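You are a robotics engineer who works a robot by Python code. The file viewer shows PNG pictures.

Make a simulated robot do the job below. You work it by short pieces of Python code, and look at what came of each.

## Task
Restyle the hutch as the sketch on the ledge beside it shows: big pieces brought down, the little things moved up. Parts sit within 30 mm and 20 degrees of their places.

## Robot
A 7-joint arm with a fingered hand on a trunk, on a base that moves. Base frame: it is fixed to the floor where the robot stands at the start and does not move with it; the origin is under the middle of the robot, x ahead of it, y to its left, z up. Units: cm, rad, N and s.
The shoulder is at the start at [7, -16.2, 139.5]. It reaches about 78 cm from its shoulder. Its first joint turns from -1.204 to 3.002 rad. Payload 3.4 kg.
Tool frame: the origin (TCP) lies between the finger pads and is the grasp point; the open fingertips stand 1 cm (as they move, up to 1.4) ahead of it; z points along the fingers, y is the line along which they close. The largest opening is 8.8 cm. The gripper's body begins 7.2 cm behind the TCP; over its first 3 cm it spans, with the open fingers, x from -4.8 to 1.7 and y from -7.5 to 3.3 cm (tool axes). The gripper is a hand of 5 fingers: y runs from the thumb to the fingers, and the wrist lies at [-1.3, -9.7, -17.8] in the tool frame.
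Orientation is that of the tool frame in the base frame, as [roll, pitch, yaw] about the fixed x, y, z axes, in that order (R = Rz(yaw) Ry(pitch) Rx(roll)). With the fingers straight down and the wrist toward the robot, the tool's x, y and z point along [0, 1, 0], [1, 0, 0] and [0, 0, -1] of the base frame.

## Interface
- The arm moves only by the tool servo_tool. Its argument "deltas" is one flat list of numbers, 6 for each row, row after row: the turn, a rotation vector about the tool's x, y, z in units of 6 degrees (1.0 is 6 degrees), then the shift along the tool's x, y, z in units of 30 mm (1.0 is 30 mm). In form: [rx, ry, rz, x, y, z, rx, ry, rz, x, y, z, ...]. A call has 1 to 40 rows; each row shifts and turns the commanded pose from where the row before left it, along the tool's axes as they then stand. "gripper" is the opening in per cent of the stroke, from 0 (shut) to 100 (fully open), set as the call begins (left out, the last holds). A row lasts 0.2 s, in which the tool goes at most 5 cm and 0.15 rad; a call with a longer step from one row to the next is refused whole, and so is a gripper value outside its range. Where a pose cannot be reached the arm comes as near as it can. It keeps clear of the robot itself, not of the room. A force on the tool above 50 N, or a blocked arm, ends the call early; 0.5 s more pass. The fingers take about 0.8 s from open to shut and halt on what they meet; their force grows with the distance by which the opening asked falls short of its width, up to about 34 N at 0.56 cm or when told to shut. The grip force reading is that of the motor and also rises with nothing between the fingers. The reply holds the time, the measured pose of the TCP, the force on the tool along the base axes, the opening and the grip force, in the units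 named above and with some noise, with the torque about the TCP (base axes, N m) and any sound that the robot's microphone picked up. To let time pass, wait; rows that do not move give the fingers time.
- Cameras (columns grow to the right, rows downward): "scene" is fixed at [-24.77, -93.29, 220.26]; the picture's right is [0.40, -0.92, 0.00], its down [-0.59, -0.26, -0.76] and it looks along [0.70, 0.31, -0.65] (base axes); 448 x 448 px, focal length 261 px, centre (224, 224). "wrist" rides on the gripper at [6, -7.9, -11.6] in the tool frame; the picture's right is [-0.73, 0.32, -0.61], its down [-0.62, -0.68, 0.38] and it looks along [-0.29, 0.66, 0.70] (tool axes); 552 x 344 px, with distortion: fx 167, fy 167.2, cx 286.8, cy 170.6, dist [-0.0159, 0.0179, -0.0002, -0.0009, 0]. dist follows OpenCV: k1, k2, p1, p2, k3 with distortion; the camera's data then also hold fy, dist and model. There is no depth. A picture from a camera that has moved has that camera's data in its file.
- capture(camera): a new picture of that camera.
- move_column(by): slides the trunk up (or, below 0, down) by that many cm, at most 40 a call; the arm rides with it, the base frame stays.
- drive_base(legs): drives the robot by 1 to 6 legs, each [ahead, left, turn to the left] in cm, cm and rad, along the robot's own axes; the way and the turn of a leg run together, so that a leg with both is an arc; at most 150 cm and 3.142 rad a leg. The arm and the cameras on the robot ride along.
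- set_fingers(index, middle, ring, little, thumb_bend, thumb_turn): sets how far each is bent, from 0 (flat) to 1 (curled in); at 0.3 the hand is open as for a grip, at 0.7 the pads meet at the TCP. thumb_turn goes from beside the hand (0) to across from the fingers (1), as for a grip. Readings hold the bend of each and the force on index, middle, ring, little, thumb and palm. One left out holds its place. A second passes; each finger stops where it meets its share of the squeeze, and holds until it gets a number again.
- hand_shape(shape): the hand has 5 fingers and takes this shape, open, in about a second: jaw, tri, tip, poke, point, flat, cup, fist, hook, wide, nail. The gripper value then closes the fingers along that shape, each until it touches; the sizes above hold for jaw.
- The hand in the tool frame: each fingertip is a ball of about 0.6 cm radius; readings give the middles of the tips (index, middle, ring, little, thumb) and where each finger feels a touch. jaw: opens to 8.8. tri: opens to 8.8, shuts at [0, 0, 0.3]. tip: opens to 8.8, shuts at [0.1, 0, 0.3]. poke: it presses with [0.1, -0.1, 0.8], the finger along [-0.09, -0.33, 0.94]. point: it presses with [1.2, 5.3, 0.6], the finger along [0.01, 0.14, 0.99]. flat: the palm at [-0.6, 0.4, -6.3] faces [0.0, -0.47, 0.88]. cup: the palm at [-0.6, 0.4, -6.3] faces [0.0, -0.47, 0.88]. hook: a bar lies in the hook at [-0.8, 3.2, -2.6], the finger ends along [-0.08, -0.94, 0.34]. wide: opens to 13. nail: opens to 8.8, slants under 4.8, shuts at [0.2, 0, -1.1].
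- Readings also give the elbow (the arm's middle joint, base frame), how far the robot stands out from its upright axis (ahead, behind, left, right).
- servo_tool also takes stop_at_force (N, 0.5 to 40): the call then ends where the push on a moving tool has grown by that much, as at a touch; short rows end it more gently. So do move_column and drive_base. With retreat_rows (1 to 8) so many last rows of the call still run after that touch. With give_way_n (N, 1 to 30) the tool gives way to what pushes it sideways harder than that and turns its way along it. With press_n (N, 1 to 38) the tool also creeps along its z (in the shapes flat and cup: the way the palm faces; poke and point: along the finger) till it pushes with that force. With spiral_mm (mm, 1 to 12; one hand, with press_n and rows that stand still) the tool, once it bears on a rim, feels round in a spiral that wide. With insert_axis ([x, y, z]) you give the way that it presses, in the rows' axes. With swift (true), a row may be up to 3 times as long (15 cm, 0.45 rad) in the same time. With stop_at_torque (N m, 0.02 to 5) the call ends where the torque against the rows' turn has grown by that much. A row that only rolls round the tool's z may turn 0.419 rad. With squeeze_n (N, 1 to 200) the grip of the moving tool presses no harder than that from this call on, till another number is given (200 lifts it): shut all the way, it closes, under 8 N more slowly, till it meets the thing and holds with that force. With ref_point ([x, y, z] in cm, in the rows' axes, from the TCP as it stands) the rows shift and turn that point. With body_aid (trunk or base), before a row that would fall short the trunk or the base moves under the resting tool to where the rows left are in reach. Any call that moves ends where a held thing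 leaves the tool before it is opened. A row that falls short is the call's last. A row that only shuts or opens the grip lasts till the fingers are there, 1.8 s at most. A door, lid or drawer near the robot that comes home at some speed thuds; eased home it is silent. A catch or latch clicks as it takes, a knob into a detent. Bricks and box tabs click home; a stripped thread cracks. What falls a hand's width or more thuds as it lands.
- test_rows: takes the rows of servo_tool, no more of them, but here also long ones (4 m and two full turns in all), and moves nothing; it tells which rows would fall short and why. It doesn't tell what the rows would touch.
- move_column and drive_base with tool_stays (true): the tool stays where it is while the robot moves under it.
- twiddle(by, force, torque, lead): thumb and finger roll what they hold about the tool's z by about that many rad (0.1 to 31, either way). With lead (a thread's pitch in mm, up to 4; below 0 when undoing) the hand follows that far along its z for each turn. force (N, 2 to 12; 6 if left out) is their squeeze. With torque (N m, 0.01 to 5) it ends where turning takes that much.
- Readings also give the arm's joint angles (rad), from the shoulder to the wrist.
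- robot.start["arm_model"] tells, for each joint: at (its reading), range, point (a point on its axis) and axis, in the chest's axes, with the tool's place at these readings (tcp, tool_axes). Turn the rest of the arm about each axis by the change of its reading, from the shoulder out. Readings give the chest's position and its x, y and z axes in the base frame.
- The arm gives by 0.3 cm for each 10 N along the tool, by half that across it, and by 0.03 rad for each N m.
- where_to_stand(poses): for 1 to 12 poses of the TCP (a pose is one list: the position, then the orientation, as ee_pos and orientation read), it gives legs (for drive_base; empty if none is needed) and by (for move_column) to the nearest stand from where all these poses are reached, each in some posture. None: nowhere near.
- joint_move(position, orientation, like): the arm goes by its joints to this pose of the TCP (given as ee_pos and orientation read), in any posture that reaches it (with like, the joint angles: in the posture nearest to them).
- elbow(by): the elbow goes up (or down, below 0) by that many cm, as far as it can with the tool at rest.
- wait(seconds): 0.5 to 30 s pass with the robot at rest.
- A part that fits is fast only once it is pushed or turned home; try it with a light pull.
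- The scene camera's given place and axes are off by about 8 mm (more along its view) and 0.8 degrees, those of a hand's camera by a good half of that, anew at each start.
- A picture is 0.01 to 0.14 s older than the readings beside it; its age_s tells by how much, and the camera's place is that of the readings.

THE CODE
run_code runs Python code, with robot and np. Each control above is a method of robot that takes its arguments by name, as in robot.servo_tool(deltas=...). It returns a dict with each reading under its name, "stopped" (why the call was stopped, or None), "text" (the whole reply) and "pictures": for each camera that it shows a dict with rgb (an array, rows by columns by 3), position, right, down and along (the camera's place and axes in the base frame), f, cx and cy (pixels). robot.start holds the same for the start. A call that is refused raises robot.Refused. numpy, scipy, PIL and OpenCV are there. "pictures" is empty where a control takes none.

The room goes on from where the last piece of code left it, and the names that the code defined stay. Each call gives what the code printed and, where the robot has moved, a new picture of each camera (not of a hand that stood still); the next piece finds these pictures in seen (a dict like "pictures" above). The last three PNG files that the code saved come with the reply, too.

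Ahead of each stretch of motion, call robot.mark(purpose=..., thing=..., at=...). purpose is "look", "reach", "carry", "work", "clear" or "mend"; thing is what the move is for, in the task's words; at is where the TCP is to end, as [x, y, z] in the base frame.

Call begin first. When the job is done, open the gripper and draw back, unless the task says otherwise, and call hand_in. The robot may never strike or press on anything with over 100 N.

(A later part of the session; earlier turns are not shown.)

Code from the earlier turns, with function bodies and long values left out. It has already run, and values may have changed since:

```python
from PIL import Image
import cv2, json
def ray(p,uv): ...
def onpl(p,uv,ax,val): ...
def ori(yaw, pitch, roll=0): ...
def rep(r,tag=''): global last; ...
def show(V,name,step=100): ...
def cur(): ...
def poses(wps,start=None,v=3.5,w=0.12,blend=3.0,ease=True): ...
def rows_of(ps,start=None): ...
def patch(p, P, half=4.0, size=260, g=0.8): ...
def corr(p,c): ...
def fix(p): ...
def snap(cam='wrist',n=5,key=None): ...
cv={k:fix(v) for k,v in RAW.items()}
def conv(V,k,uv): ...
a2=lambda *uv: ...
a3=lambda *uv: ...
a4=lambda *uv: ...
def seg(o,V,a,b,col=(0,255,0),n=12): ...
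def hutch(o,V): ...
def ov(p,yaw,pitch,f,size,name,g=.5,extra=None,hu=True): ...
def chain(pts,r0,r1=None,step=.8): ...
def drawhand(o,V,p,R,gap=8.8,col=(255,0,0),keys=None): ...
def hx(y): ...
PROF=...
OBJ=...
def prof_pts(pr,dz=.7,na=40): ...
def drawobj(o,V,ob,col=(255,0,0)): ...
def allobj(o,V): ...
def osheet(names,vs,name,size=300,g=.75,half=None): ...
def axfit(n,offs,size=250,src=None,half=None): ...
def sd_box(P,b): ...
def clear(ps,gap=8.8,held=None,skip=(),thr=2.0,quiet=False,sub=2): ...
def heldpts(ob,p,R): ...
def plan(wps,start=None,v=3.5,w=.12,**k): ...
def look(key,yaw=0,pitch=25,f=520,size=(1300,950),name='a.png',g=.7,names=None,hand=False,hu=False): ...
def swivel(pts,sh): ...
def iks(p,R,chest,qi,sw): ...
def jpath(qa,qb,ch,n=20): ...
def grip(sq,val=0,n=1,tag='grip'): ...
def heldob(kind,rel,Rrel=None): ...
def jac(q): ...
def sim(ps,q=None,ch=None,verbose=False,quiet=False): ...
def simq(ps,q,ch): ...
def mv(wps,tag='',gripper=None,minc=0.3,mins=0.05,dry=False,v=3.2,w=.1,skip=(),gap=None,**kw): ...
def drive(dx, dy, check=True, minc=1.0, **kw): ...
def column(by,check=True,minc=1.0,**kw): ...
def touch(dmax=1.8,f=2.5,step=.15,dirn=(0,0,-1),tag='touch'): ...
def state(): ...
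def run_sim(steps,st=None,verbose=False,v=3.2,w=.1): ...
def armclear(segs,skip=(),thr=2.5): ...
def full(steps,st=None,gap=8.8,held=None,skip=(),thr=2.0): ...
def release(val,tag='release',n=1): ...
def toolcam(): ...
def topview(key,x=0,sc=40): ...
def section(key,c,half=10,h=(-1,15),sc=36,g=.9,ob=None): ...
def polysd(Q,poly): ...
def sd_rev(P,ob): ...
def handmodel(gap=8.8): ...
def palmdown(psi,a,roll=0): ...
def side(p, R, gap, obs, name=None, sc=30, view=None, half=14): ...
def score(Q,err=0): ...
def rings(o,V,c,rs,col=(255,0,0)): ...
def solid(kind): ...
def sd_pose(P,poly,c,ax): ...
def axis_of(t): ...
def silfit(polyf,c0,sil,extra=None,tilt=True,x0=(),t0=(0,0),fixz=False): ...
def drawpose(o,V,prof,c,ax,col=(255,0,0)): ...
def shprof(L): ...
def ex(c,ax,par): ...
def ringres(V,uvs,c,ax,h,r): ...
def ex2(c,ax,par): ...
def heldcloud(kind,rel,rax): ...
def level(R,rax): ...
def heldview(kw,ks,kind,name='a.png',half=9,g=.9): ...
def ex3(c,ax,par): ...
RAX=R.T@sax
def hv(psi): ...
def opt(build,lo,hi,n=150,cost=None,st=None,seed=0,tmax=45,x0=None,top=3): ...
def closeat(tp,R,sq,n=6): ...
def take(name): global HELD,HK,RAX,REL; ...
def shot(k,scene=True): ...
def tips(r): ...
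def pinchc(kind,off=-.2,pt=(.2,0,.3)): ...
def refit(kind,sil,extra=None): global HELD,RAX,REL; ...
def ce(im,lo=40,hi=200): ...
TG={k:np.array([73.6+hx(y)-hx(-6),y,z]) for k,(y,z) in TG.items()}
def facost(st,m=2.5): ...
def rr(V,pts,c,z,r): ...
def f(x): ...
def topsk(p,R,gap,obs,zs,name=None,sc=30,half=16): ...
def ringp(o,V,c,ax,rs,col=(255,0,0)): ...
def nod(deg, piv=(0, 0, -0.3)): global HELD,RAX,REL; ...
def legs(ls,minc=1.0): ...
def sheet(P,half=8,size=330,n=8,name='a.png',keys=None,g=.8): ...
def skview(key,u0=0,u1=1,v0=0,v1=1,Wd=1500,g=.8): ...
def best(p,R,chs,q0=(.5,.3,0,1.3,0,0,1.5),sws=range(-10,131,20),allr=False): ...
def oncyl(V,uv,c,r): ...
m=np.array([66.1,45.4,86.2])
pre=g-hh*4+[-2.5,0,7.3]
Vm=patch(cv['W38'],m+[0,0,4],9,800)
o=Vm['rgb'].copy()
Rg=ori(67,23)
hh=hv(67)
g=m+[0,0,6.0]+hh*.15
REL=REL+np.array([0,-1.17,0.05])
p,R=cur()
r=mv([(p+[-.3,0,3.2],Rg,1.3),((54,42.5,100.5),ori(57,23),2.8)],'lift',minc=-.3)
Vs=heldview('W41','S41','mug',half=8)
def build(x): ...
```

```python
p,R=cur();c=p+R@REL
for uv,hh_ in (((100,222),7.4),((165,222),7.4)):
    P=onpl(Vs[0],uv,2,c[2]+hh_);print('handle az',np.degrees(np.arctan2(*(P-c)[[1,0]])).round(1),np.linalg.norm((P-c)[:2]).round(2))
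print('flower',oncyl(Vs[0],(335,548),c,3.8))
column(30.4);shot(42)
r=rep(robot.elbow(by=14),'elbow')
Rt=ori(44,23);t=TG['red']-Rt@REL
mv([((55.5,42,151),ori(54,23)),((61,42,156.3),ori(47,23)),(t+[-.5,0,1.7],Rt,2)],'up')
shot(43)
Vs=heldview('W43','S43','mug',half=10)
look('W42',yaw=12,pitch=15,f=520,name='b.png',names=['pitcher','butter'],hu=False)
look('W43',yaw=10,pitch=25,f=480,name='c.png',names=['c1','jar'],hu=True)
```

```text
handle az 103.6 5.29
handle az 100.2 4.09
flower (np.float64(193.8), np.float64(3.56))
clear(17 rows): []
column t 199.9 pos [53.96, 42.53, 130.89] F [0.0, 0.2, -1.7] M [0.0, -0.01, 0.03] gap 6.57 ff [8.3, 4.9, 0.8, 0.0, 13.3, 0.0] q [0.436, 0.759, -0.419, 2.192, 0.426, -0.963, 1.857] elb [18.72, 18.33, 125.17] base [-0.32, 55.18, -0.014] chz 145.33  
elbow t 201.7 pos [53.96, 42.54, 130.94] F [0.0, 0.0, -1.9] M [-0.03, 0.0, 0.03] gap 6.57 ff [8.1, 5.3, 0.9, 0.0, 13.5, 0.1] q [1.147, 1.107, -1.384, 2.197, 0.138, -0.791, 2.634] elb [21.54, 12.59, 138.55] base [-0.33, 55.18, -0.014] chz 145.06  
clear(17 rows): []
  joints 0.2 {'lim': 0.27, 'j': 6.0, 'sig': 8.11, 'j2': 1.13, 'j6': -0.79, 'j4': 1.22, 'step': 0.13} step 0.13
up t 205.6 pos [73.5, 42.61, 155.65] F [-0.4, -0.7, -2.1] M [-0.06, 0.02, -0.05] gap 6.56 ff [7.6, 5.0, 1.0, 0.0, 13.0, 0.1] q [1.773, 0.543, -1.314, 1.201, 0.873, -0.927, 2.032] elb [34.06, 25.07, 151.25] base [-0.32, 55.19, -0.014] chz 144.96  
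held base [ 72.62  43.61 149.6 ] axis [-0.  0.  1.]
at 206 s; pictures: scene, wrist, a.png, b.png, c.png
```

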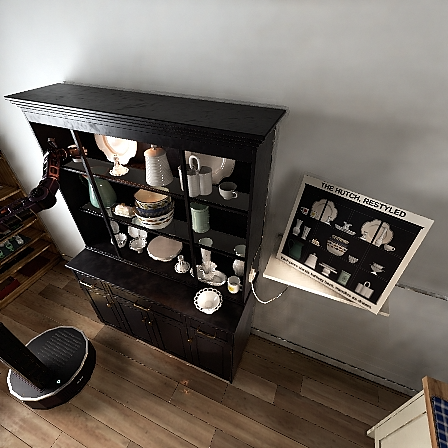

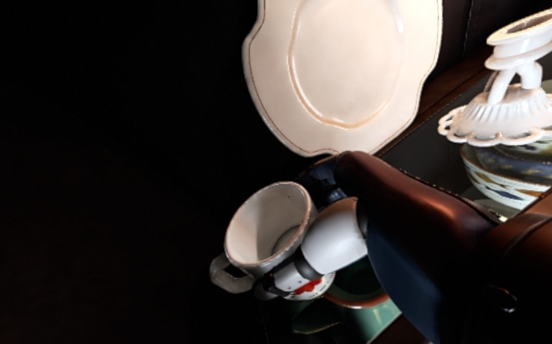

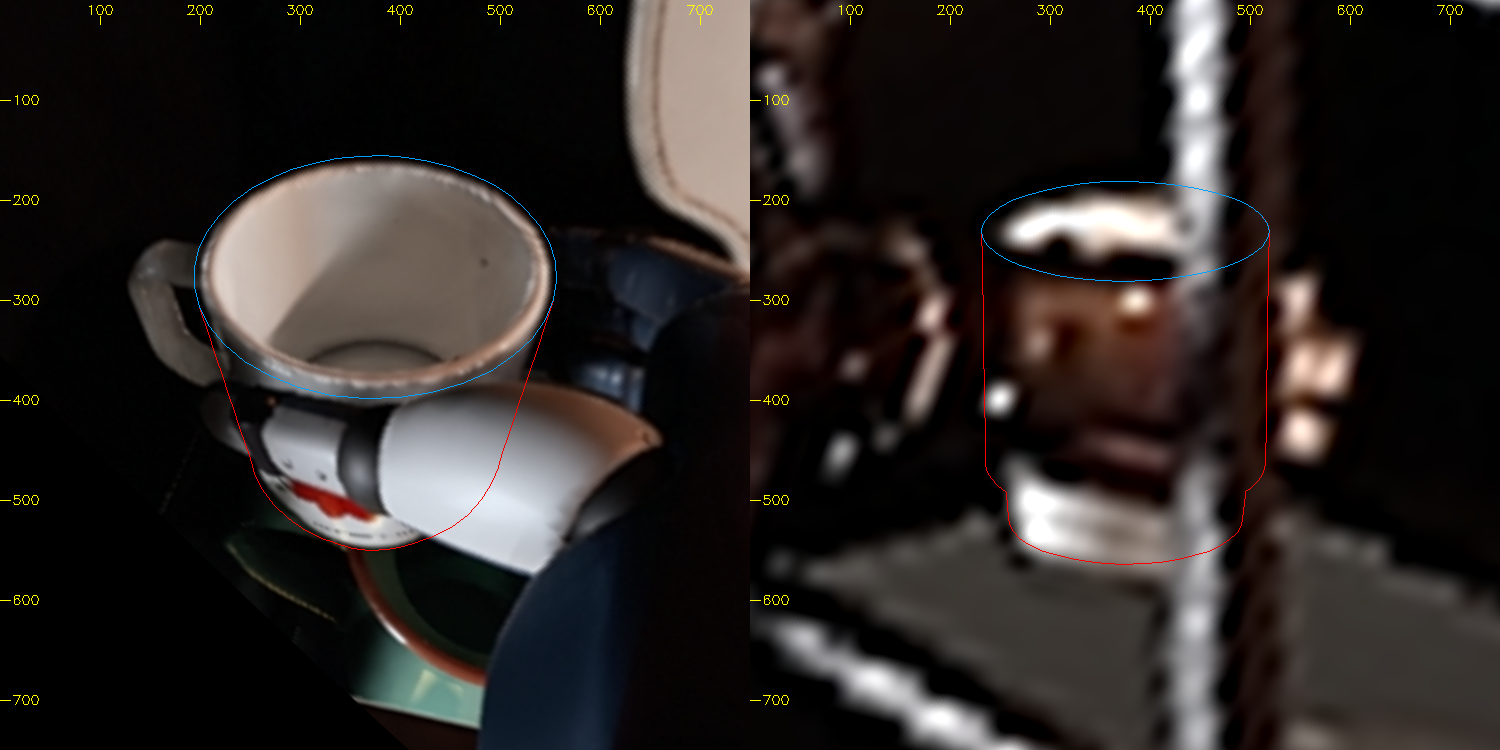

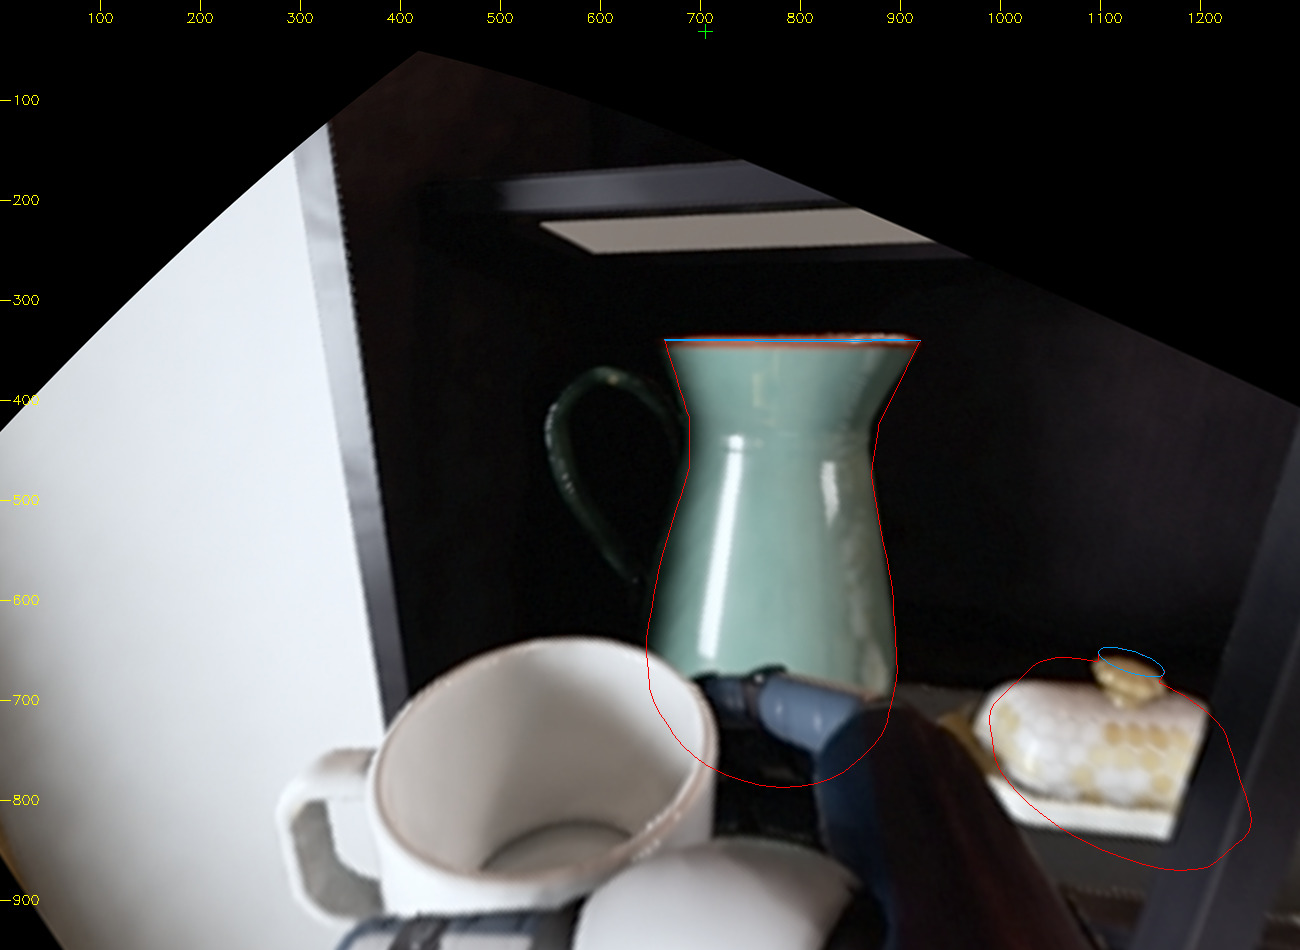

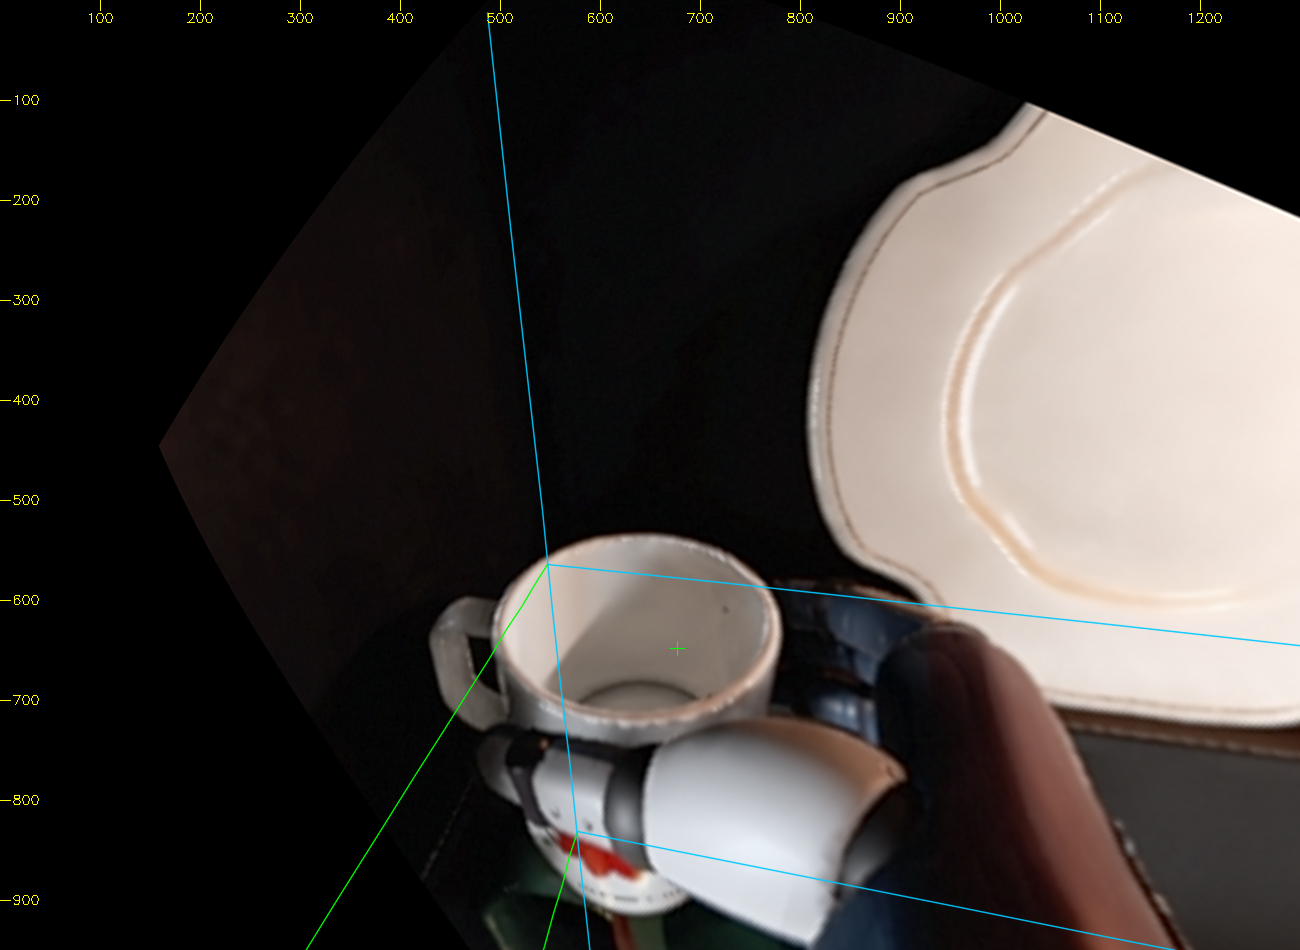

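```python
p,R=cur();ps=[(p+np.array([.4,-.05,-.9])*min(1,(i+1)/2),R) for i in range(2)]+[(p+np.array([.4,-.05,-.9-.15*(i+1)]),R) for i in range(10)]
r=rep(robot.servo_tool(deltas=rows_of(ps),stop_at_force=2.5),'touch')
p,R=cur();c=p+R@REL;print(c)
assert r['stopped']
robot.mark(purpose='clear',thing='red flower mug',at=[54,38,156])
r=release(85);tips(r);HELD=None;OBJ['red']=('mug',c[0],c[1],147.9)
shot(44,False)
Vm=patch(cv['W44'],np.array(OBJ['red'][1:4])+[0,0,4],9,800);o=Vm['rgb'].copy();drawobj(o,Vm,OBJ['red']);show(dict(Vm,rgb=o),'b.png')
```

```text
touch t 208.2 pos [73.82, 42.43, 153.78] F [0.0, 0.1, 1.2] M [0.0, -0.04, 0.0] gap 6.55 ff [7.8, 4.9, 0.7, 0.0, 13.1, 0.0] q [1.737, 0.546, -1.312, 1.206, 0.84, -0.901, 2.049] elb [34.21, 25.22, 150.32] base [-0.32, 55.18, -0.014] chz 145.02 STOP stopped in row 10: the force on the tool changed by as much as was asked; the commanded pose now lies on the row's line, as far along as the tool got
[ 72.94  43.44 147.73]
release t 210.3 pos [73.73, 42.5, 153.93] F [0.0, -0.1, 0.8] M [0.0, -0.02, -0.01] gap 10.98 ff [0.0, 0.0, 0.0, 0.0, 0.1, 0.1] q [1.737, 0.546, -1.311, 1.21, 0.84, -0.904, 2.051] elb [34.21, 25.22, 150.32] base [-0.32, 55.18, -0.014] chz 145.02  
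   [[0.44, 6.1, -0.52], [-0.9, 6.07, -0.25], [-2.29, 6.22, -0.66], [-3.66, 5.76, -2.39], [0.05, -6.13, -0.54]] None mean [0.2, -0.34, -0.06] gf 0.0
at 210 s; pictures: scene, wrist, b.png
```

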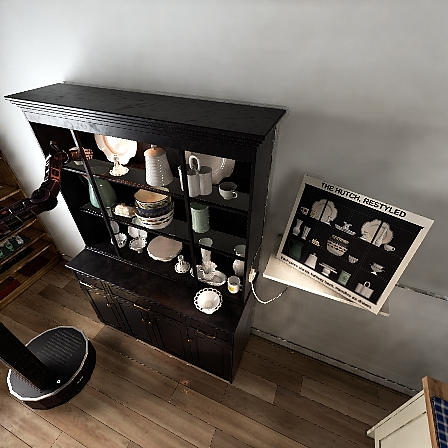

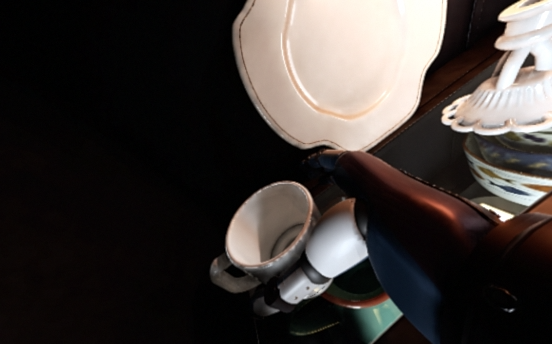

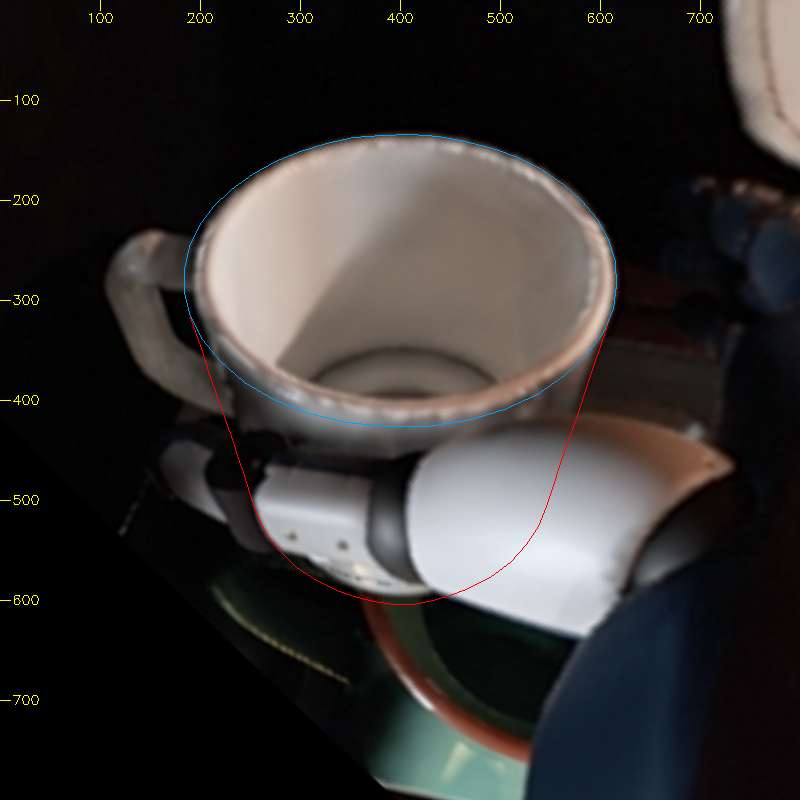

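```python
OBJ['red']=('mug',73.0,43.4,147.75)
p0,R0=cur();h0=hv(44)
OUT=[(p0-h0*4.5-R0[:,1]*.7+[0,0,1.2],R0,1.6),((60,37.5,156.5),ori(42,20),2.8)]
clear(poses(OUT,v=3.2,w=.1),gap=11,thr=2.5)
cm=np.array(OBJ['compote'][1:4])
def wallg(c,psi,a,r,h,xo=1.5):
    R=palmdown(psi,a);rad=np.sqrt(max(r*r-0,0));return np.array(c)+[0,0,h]-hv(psi)*np.sqrt(r*r-min(xo,r*.7)**2*.0)+R[:,0]*xo,R
def build(x):
    bx,by,cz,psi,e1,y1,z1,bx2,psi2=x
    g,Rg=wallg(cm,psi,63,5.35,6.5);t,Rt=wallg(TG['compote'],psi2,63,5.35,6.5)
    pre=g-Rg[:,2]*7+Rg[:,1]*.5
    S=[('arm',OUT+[((50,y1,z1),palmdown(psi,63))])]
    if abs(e1)>3: S+=[('elbow',e1)]
    S+=[('base',[bx+.3,by-55.2,0]),('base',[0,0,cz-145]),('arm',[(pre,Rg),(g,Rg)]),('arm',[(g+[0,0,10],Rg)]),('base',[0,0,25]),('base',[bx2-bx,0,0]),('arm',[(t+[0,0,2],Rt),(t,Rt)])]
    return S
x=opt(build,[-16,-45,100,-15,-20,28,128,-4,-12],[-5,-15,120,25,0,44,150,6,12],n=200,cost=lambda x,s:facost(s)+.02*(abs(x[4])>3)+.001*abs(x[7]-x[0]),tmax=55)
```

```text
clear(9 rows): [(0.2, 'o:red', 'thumb', 0)]
0.168 [ -5.7 -30.3 107.9  25.  -17.2  44.  130.   -3.7  -2.8] 0.19 {'lim': 0.19, 'j': 4.0, 'sig': 6.19, 'j2': 1.16, 'j6': 0.01, 'j4': 1.21, 'step': 0.13} [ 0.72  0.32 -0.3   1.47 -0.34 -0.46  0.72]
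0.168 [ -6.9 -31.3 106.7  25.  -18.8  44.  128.   -2.4  -2.7] 0.19 {'lim': 0.2, 'j': 4.0, 'sig': 5.78, 'j2': 1.15, 'j6': -0.05, 'j4': 1.21, 'step': 0.14} [ 0.67  0.16 -0.1   1.56 -0.14 -0.49  0.3 ]
0.167 [ -7.  -32.3 107.6  25.  -17.2  44.  129.7  -2.9   1.9] 0.19 {'lim': 0.19, 'j': 4.0, 'sig': 6.15, 'j2': 1.15, 'j6': -0.05, 'j4': 1.21, 'step': 0.13} [ 0.71  0.37 -0.35  1.52 -0.22 -0.44  0.69]
158 tries
at 210 s; pictures: none, as the robot has not moved
```

```python
for x in ([-5.5,-31,108,20,-17,42,139,-5.5,0],[-5.5,-32,110,15,-19,42,136,-5.5,0],[-7,-33,110,12,-19,42,136,-3,0]):
    print(x);s=full(build(x),gap=8.8,skip=('red',))
```

```text
[-5.5, -31, 108, 20, -17, 42, 139, -5.5, 0]
 arm {'lim': 0.09, 'j': 4.0, 'sig': 8.03, 'j2': 1.23, 'j6': -0.9, 'j4': 1.21, 'step': 0.13} err 0 step 0.13 end [ 1.35  1.23 -1.62  2.43 -0.56 -0.91  1.86] sw 94
 elbow [ 0.31  0.8  -0.3   2.43  0.05 -0.69  0.83] sw 50
 arm {'lim': 0.08, 'j': 4.0, 'sig': 9.64, 'j2': 0.87, 'j6': -0.12, 'j4': 2.15, 'step': 0.17} err 0 step 0.17 end [-0.12  0.76 -0.07  2.15 -0.11 -0.12  0.86] sw 54
 arm {'lim': 0.18, 'j': 4.0, 'sig': 9.68, 'j2': 0.99, 'j6': -0.12, 'j4': 2.15, 'step': 0.09} err 0 step 0.09 end [ 0.05  0.99 -0.06  2.33  0.07 -0.4   0.96] sw 61
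 arm {'lim': 0.18, 'j': 4.0, 'sig': 8.46, 'j2': 0.99, 'j6': -0.38, 'j4': 1.36, 'step': 0.15} err 0 step 0.15 end [ 0.78  0.35 -0.37  1.36 -0.32 -0.38  0.78] sw 29
score 0.08 {'lim': 0.08, 'j': 4.0, 'sig': 7.51, 'j2': 1.23, 'j6': -0.12, 'j4': 1.21, 'step': 0.17}
clear(24 rows): []
clear(30 rows): []
clear(14 rows): []
clear(9 rows): [(1.4, 'counter', 'thumb', 8)]
clear(5 rows): [(-0.5, 'o:compote', 'thumb', 2)]
clear(10 rows): []
clear(2 rows): []
clear(10 rows): [(1.4, 'mid', 'thumb', 9)]
forearm: []
[-5.5, -32, 110, 15, -19, 42, 136, -5.5, 0]
 arm {'lim': 0.09, 'j': 4.0, 'sig': 8.03, 'j2': 1.16, 'j6': -0.9, 'j4': 1.21, 'step': 0.13} err 0 step 0.13 end [ 1.3   1.16 -1.71  2.42 -0.65 -1.09  1.86] sw 96
 elbow [ 0.21  0.69 -0.3   2.42 -0.13 -0.71  0.81] sw 45
 arm {'lim': 0.08, 'j': 4.0, 'sig': 9.72, 'j2': 0.74, 'j6': -0.2, 'j4': 2.16, 'step': 0.16} err 0 step 0.16 end [-0.13  0.61 -0.1   2.16 -0.29 -0.2   0.87] sw 45
 arm {'lim': 0.14, 'j': 4.0, 'sig': 9.89, 'j2': 0.85, 'j6': -0.2, 'j4': 2.16, 'step': 0.11} err 0 step 0.11 end [ 0.06  0.85 -0.13  2.37 -0.09 -0.53  0.93] sw 54
 arm {'lim': 0.14, 'j': 4.0, 'sig': 7.75, 'j2': 0.85, 'j6': -0.34, 'j4': 1.34, 'step': 0.16} err 0 step 0.16 end [ 0.74  0.3  -0.34  1.34 -0.41 -0.34  0.82] sw 26
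score 0.08 {'lim': 0.08, 'j': 4.0, 'sig': 7.75, 'j2': 1.16, 'j6': -0.2, 'j4': 1.21, 'step': 0.16}
clear(23 rows): []
clear(31 rows): []
clear(13 rows): []
clear(8 rows): [(1.4, 'counter', 'thumb', 7)]
clear(5 rows): [(-0.5, 'o:compote', 'thumb', 2)]
clear(10 rows): []
clear(2 rows): []
clear(10 rows): [(1.4, 'mid', 'thumb', 9)]
forearm: []
[-7, -33, 110, 12, -19, 42, 136, -3, 0]
 arm {'lim': 0.07, 'j': 4.0, 'sig': 8.03, 'j2': 1.13, 'j6': -0.9, 'j4': 1.21, 'step': 0.13} err 0 step 0.13 end [ 1.33  1.12 -1.74  2.44 -0.63 -1.19  1.83] sw 96
 elbow [ 0.23  0.68 -0.35  2.44 -0.22 -0.79  0.85] sw 45
 arm {'lim': 0.07, 'j': 4.0, 'sig': 9.18, 'j2': 0.71, 'j6': -0.29, 'j4': 2.14, 'step': 0.14} err 0 step 0.14 end [-0.06  0.57 -0.18  2.14 -0.45 -0.29  0.97] sw 41
 arm {'lim': 0.16, 'j': 4.0, 'sig': 9.3, 'j2': 0.8, 'j6': -0.29, 'j4': 2.14, 'step': 0.11} err 0 step 0.11 end [ 0.17  0.8  -0.26  2.35 -0.19 -0.64  0.97] sw 52
 arm {'lim': 0.16, 'j': 4.0, 'sig': 8.29, 'j2': 0.8, 'j6': -0.44, 'j4': 1.49, 'step': 0.14} err 0 step 0.14 end [ 0.69  0.35 -0.4   1.49 -0.44 -0.44  0.9 ] sw 31
score 0.07 {'lim': 0.07, 'j': 4.0, 'sig': 8.03, 'j2': 1.13, 'j6': -0.29, 'j4': 1.21, 'step': 0.14}
clear(23 rows): []
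clear(31 rows): []
clear(13 rows): []
clear(8 rows): [(1.4, 'counter', 'thumb', 7)]
clear(5 rows): [(-0.5, 'o:compote', 'thumb', 2)]
clear(10 rows): []
clear(3 rows): []
clear(9 rows): [(1.4, 'mid', 'thumb', 8)]
forearm: []
at 210 s; pictures: none, as the robot has not moved
```

```python
mv(OUT+[((52.7,42,138),palmdown(12,63))],'out',minc=0)
shot(45)
robot.mark(purpose='reach',thing='lace-edged compote',at=[44.7,-50.2,90.4])
r=rep(robot.hand_shape(shape='jaw'),'jaw');SHAPE='jaw'
r=rep(robot.elbow(by=-19),'elbow')
legs([(-2,-20),(-6,-68)])
shot(46)
column(-34)
shot(47)
look('W45',yaw=-5,pitch=-5,f=450,name='a.png',names=['red','c1','pitcher','jar'],hu=False)
look('W46',yaw=5,pitch=0,f=450,name='b.png',names=['crock','t1','t2','t3','cup','jar'],hu=False)
look('W47',yaw=-10,pitch=22,f=560,name='c.png',names=['compote','yel','bulb','flared','c2','epv'],hu=False)
```

```text
clear(23 rows): [(0.3, 'o:red', 'thumb', 0)]
  joints 0.15 {'lim': 0.15, 'j': 4.0, 'sig': 8.03, 'j2': 1.1, 'j6': -0.9, 'j4': 1.21, 'step': 0.13} step 0.13
out t 215.8 pos [52.88, 41.98, 137.94] F [0.0, -0.2, 0.7] M [-0.01, 0.01, -0.02] gap 10.98 ff [0.0, 0.1, 0.0, 0.1, 0.0, 0.0] q [1.419, 1.08, -1.71, 2.353, -0.518, -1.119, 1.82] elb [23.43, 12.95, 141.66] base [-0.32, 55.19, -0.014] chz 144.77  
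jaw t 216.7 pos [52.89, 41.96, 137.93] F [-0.3, -0.5, 1.0] M [0.0, -0.01, 0.01] gap 8.28 ff [0.0, 0.0, 0.0, 0.1, 0.1, 0.0] q [1.417, 1.08, -1.71, 2.353, -0.518, -1.119, 1.82] elb [23.43, 12.95, 141.66] base [-0.32, 55.19, -0.014] chz 144.77  
elbow t 218.8 pos [52.89, 41.96, 137.92] F [-0.6, -1.2, -0.3] M [0.01, 0.01, 0.02] gap 8.31 ff [0.1, 0.0, 0.0, 0.0, 0.1, 0.1] q [0.401, 0.691, -0.419, 2.349, -0.159, -0.813, 0.869] elb [18.73, 20.04, 123.22] base [-0.33, 55.18, -0.014] chz 144.99  
clear(47 rows): []
drive t 224.4 pos [46.5, -41.88, 138.07] F [-0.5, 0.3, 0.5] M [-0.03, 0.0, -0.03] gap 8.31 ff [0.1, 0.0, 0.0, 0.1, 0.0, 0.0] q [0.407, 0.689, -0.424, 2.351, -0.162, -0.819, 0.867] elb [12.95, -64.61, 123.72] base [-6.7, -29.8, 0.013] chz 145.12  
clear(19 rows): []
column t 229.1 pos [46.42, -41.92, 104.16] F [0.2, 1.1, 0.5] M [0.03, -0.01, 0.02] gap 8.31 ff [0.1, 0.1, 0.0, 0.0, 0.1, 0.0] q [0.405, 0.691, -0.422, 2.353, -0.161, -0.819, 0.869] elb [12.91, -64.79, 89.21] base [-6.7, -29.8, 0.013] chz 111.06
at 229 s; pictures: scene, wrist, a.png, b.png, c.png
```

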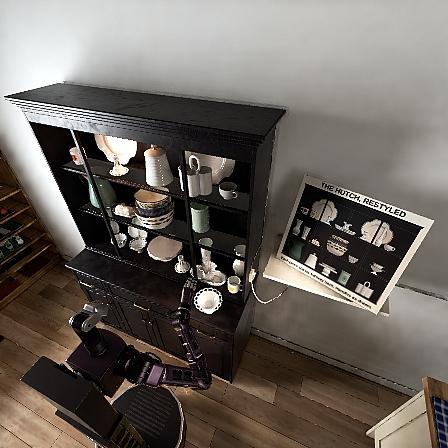

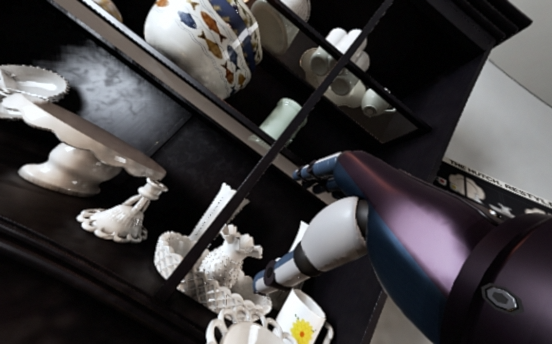

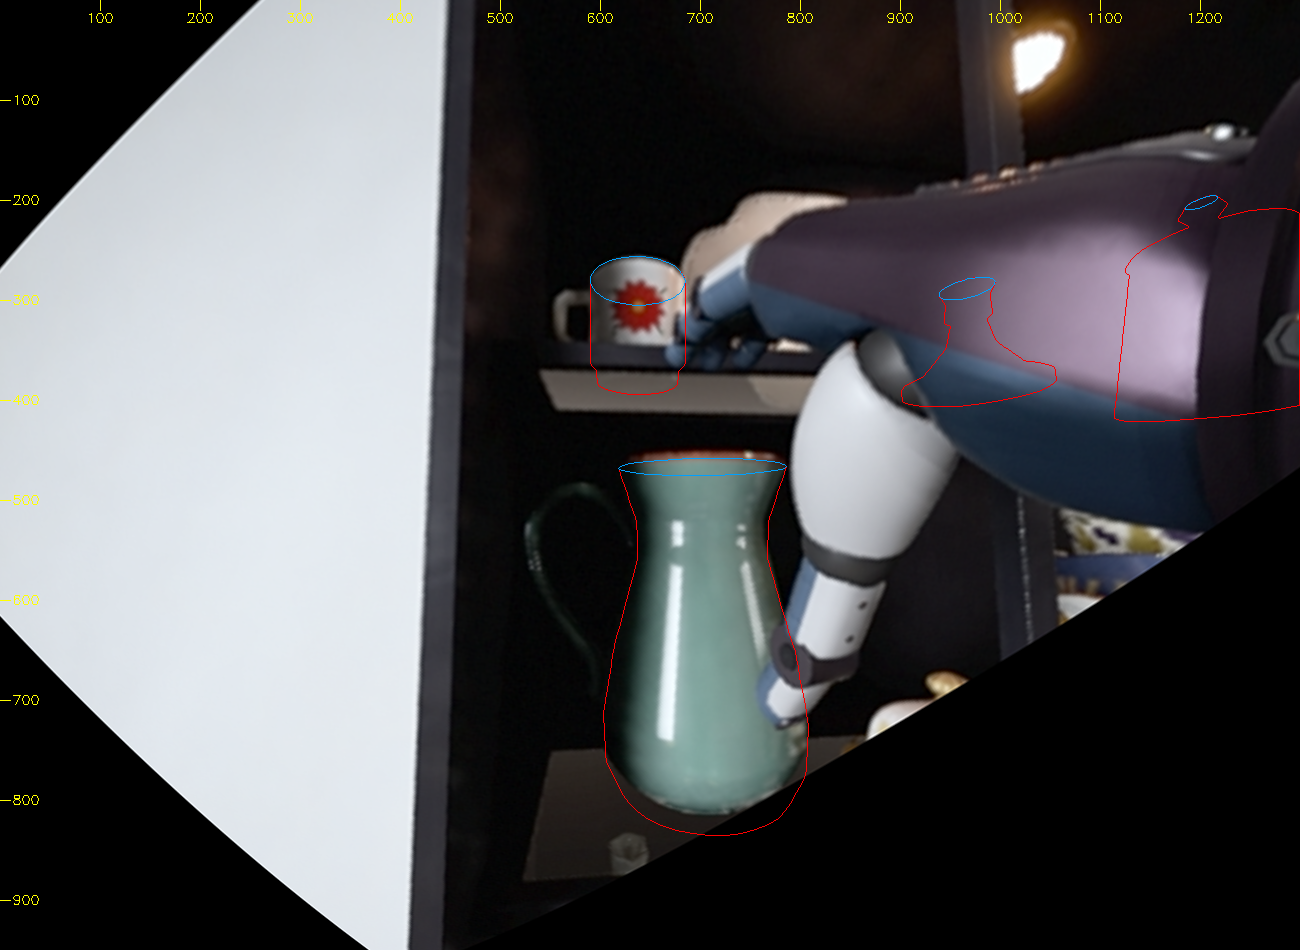

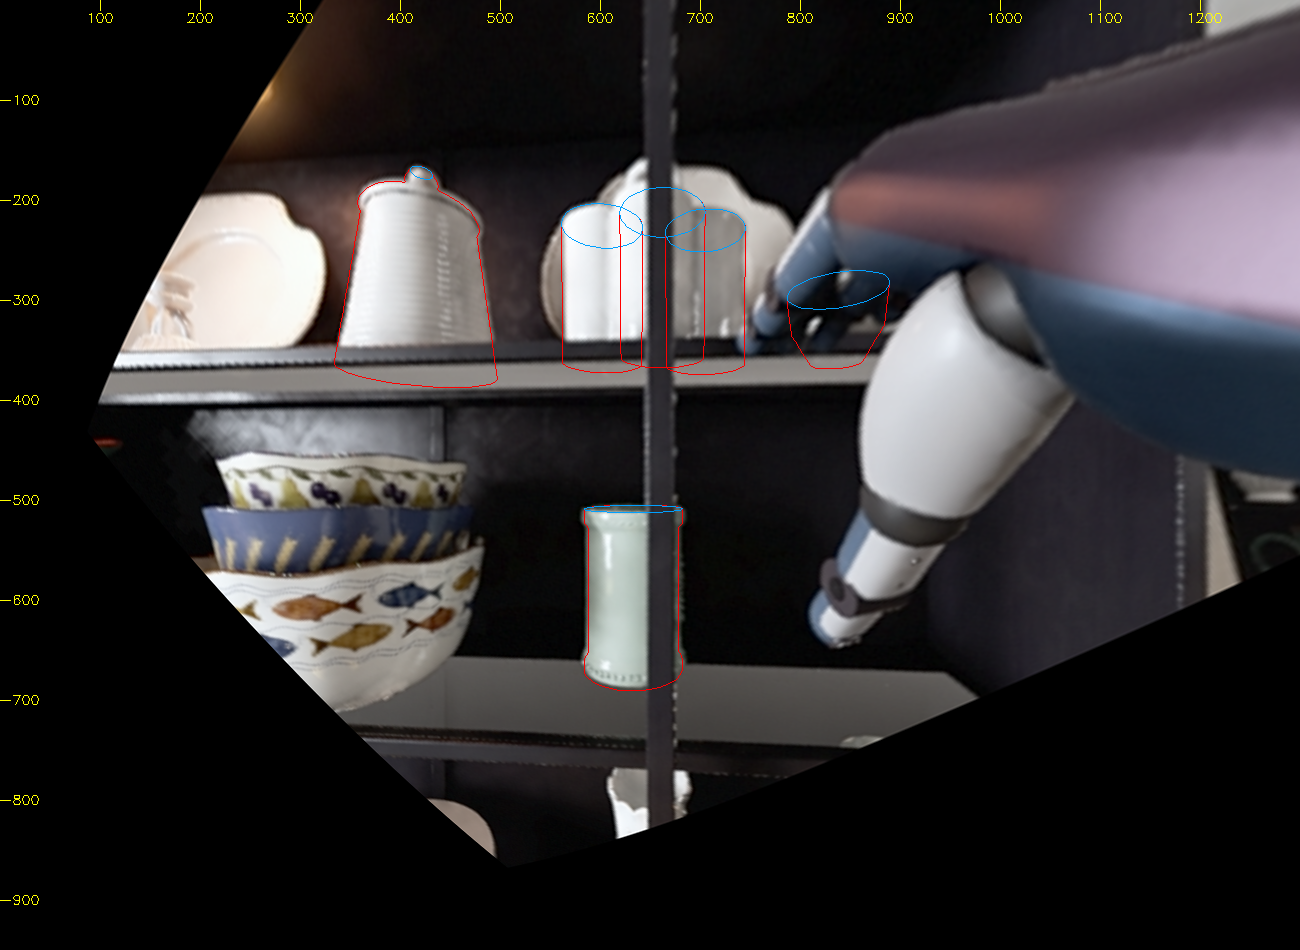

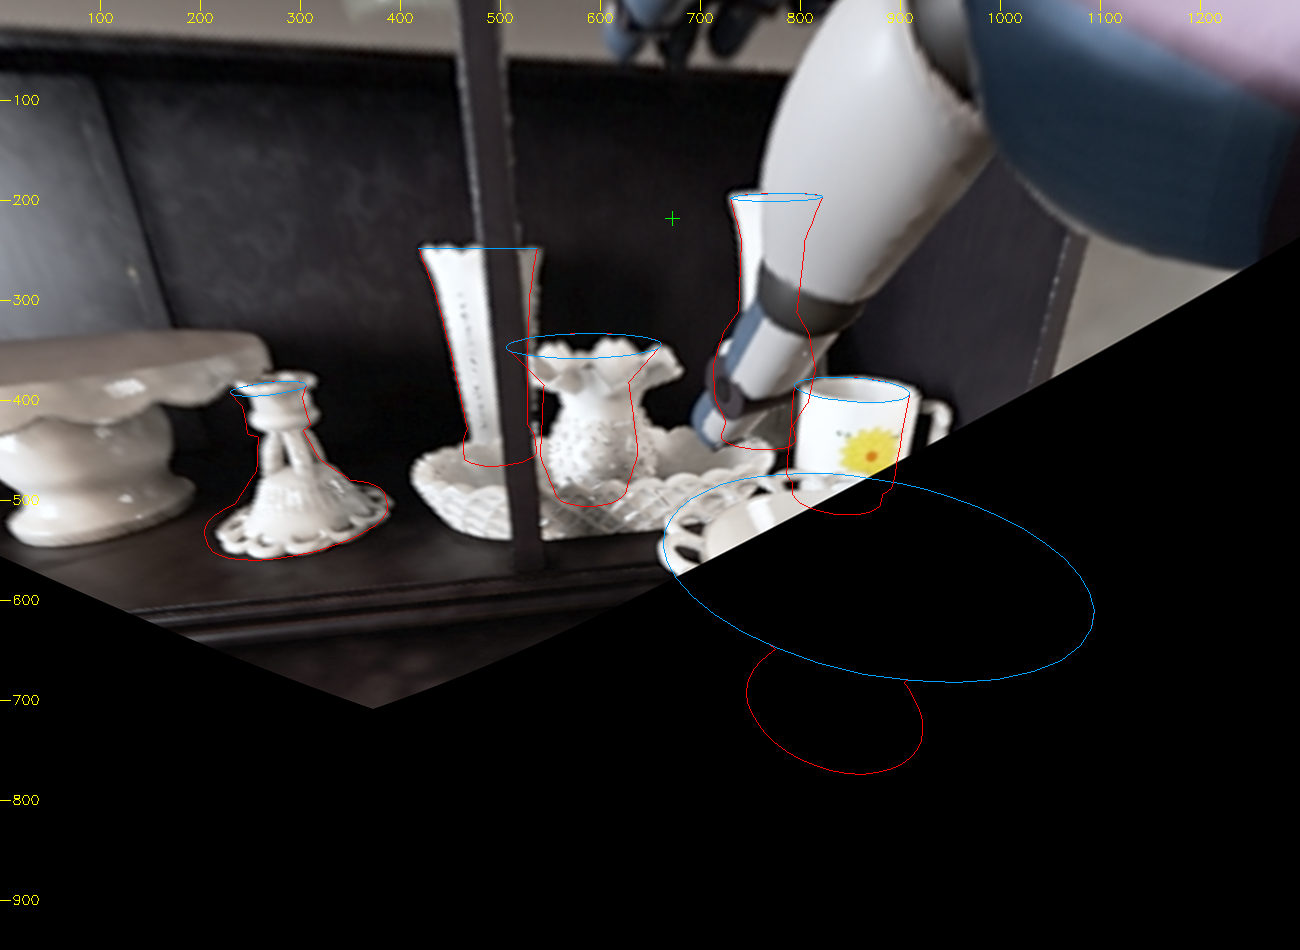

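```python
g,Rg=wallg(cm,12,63,5.35,6.5);pre=g-Rg[:,2]*6+Rg[:,1]*.5
mv([(pre+[0,0,3],Rg),(pre,Rg,2)],'pre',gripper=38,gap=6,mins=.04)
shot(48)
def both(kw,ks,name,half=11,rs=None,out='a.png'):
    ob=OBJ[name];c=np.array(ob[1:4]);O=[];Vs=[]
    for k in (kw,ks):
        V=patch(cv[k],c+[0,0,PROF[ob[0]][-1][0]/2],half,750,.9);o=V['rgb'].copy();drawobj(o,V,ob)
        if rs: ringp(o,V,c,[0,0,1],rs,(0,255,0))
        for x in range(100,750,100): cv2.putText(o,str(x),(x-14,14),0,.45,(255,255,0),1);cv2.line(o,(x,16),(x,24),(255,255,0),1);cv2.putText(o,str(x),(12,x+4),0,.45,(255,255,0),1);cv2.line(o,(0,x),(10,x),(255,255,0),1)
        O.append(o);Vs.append(V)
    Image.fromarray(np.hstack(O)).save(out);return Vs
Vs=both('W48','S48','compote')
side(pre,Rg,3.3,[OBJ['compote']],'b.png');side(g+Rg[:,1]*.5,Rg,3.3,[OBJ['compote']],'c.png')
```

```text
clear(8 rows): []
  joints 0.12 {'lim': 0.12, 'j': 4.0, 'sig': 9.28, 'j2': 0.81, 'j6': -0.25, 'j4': 2.3, 'step': 0.16} step 0.16
pre t 231.9 pos [39.56, -51.57, 93.57] F [-0.7, -0.3, -0.3] M [-0.02, 0.02, -0.01] gap 3.47 ff [0.0, 0.1, 0.1, 0.0, 0.0, 0.1] q [-0.321, 0.679, 0.068, 2.3, -0.377, -0.229, 1.028] elb [-4.48, -65.69, 87.45] base [-6.7, -29.8, 0.013] chz 110.99
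at 232 s; pictures: scene, wrist, a.png, b.png, c.png
```

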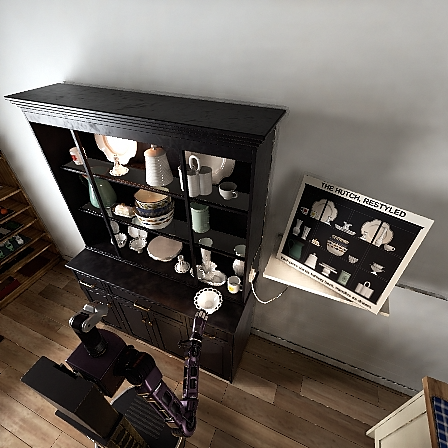

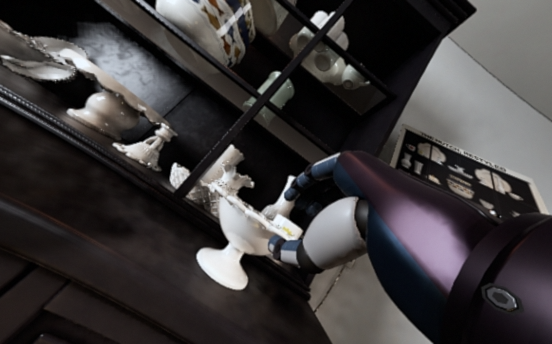

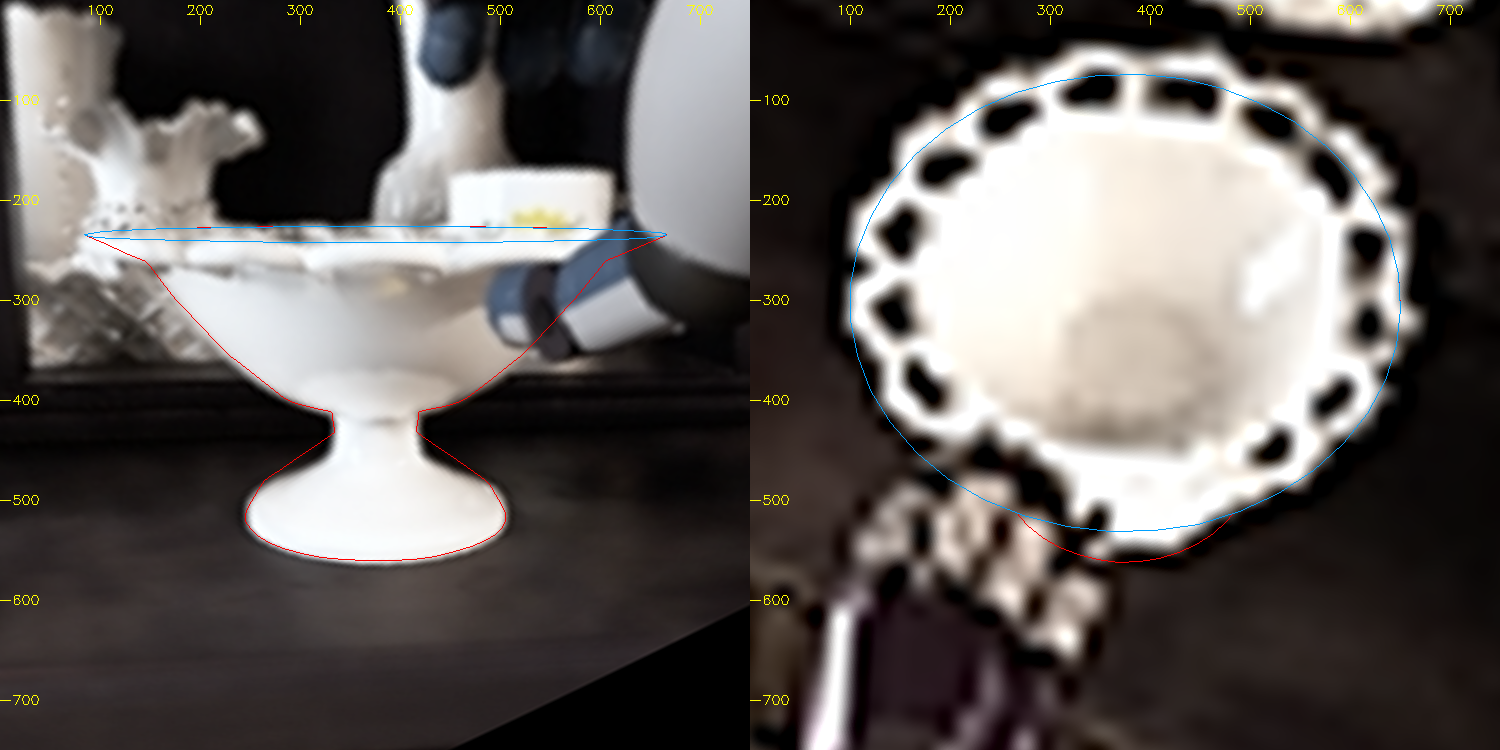

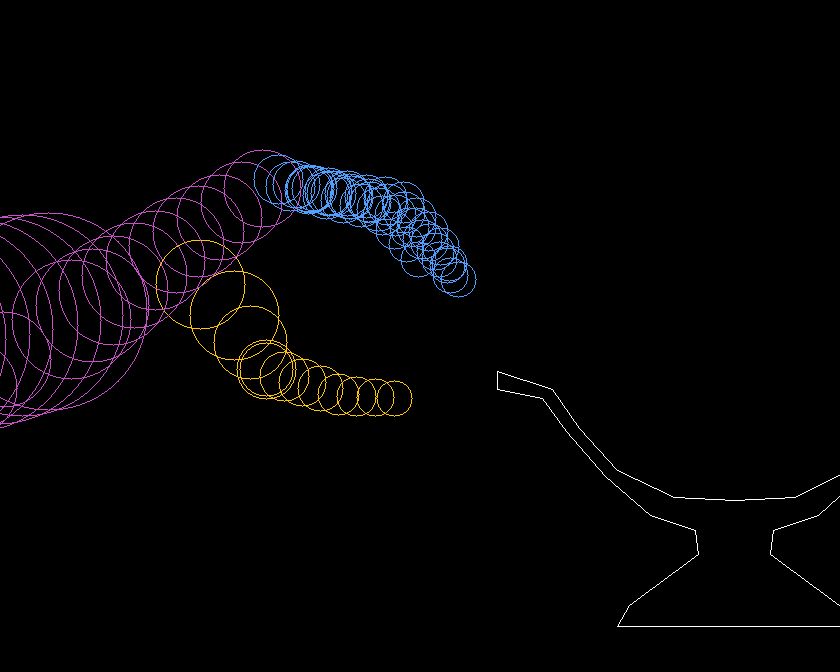

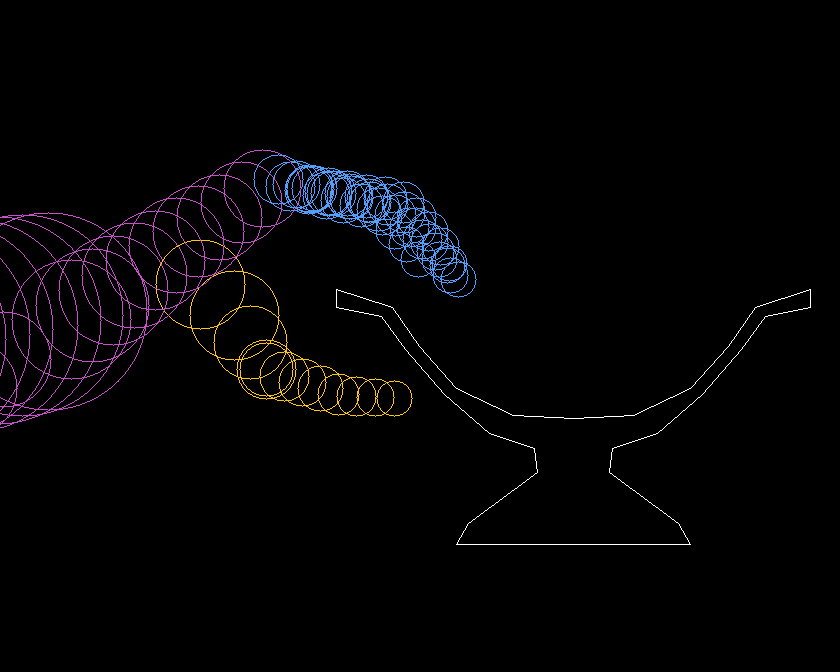

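```python
g,Rg=wallg(cm,12,63,5.25,6.5,xo=1.3)
r=mv([(g+Rg[:,1]*.45,Rg,1.0)],'in',skip=('compote',),stop_at_force=3)
assert not r['stopped']
r=closeat(g,Rg,22,n=5);r=rep(robot.wait(seconds=.6),'w');tips(r)
take('compote')
robot.mark(purpose='carry',thing='lace-edged compote',at=[68.9,-50.2,123.3])
r=mv([(g+[.5,0,2.5],Rg,1.0),(g+[2.5,0,8],Rg,2)],'lift',minc=-.5);tips(r)
shot(49);Vs=heldview('W49','S49','compote',half=11)
```

```text
clear(9 rows): []
  joints 0.21 {'lim': 0.21, 'j': 4.0, 'sig': 9.74, 'j2': 0.68, 'j6': -0.19, 'j4': 2.08, 'step': 0.03} step 0.03
in t 234.9 pos [45.18, -50.28, 90.73] F [-0.3, -0.5, 0.7] M [0.01, 0.02, 0.03] gap 3.47 ff [0.1, 0.0, 0.1, 0.0, 0.1, 0.0] q [-0.096, 0.606, -0.089, 2.086, -0.4, -0.201, 0.977] elb [1.18, -63.46, 85.44] base [-6.7, -29.8, 0.013] chz 110.99  
close t 236.4 pos [44.68, -50.48, 90.43] F [1.0, 0.8, 0.7] M [-0.03, 0.01, -0.02] gap 0.64 ff [0.4, 0.6, 0.6, 0.4, 0.0, 0.1] q [-0.115, 0.597, -0.077, 2.084, -0.405, -0.182, 0.976] elb [0.43, -63.41, 85.24] base [-6.7, -29.8, 0.013] chz 110.99  
   [[0.5, 1.27, 0.38], [-0.92, 0.92, 0.32], [-2.28, 1.0, -0.01], [-3.61, 1.4, -1.05], [-0.02, -0.79, 0.19]] [[0.7, 0.81, 0.05], [-0.88, 0.52, 0.12], [-2.45, 0.61, -0.19], [-3.49, 1.1, -0.62], None] [0.57, -0.01, 1.44] 0.1
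w t 237.1 pos [44.92, -50.44, 90.3] F [0.0, -0.9, -2.0] M [-0.15, 0.05, -0.01] gap 0.51 ff [7.4, 4.4, 1.4, 2.6, 14.7, 0.0] q [-0.117, 0.597, -0.077, 2.084, -0.407, -0.183, 0.974] elb [0.43, -63.41, 85.24] base [-6.7, -29.8, 0.013] chz 110.98  
   [[0.49, 0.94, 0.28], [-0.92, 0.81, 0.29], [-2.3, 1.13, -0.03], [-3.61, 1.4, -1.05], [0.1, -0.35, 0.15]] [[0.64, 0.69, 0.14], [-0.9, 0.39, 0.09], [-2.43, 0.7, -0.18], [-3.71, 1.21, -0.58], [0.01, -0.06, 0.27]] mean [0.49, 0.27, -0.12] gf 21.8
clear(8 rows): [(0.3, 'counter', 'HELD', 0)]
  joints 0.27 {'lim': 0.34, 'j': 4.0, 'sig': 9.8, 'j2': 0.8, 'j6': -0.18, 'j4': 2.08, 'step': 0.06} step 0.06
lift t 239.2 pos [47.15, -50.45, 98.52] F [0.7, -0.5, -4.0] M [0.0, 0.24, 0.0] gap 0.35 ff [14.4, 5.6, 2.4, 0.9, 22.9, 0.0] q [0.115, 0.826, -0.192, 2.18, -0.239, -0.431, 1.04] elb [5.73, -68.29, 90.17] base [-6.7, -29.8, 0.013] chz 111.0  
   [[0.49, 0.94, 0.28], [-0.78, 0.65, 0.26], [-2.3, 0.76, -0.12], [-3.66, 0.92, -1.1], [0.3, -0.22, 0.07]] [[0.63, 0.96, -0.01], [-0.76, 0.47, 0.09], [-2.45, 0.53, -0.25], [-3.54, 0.62, -0.9], [0.0, -0.26, 0.53]] mean None gf 21.9
held base [ 52.44 -50.61  92.13] axis [-0.  0.  1.]
at 239 s; pictures: scene, wrist, a.png
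```

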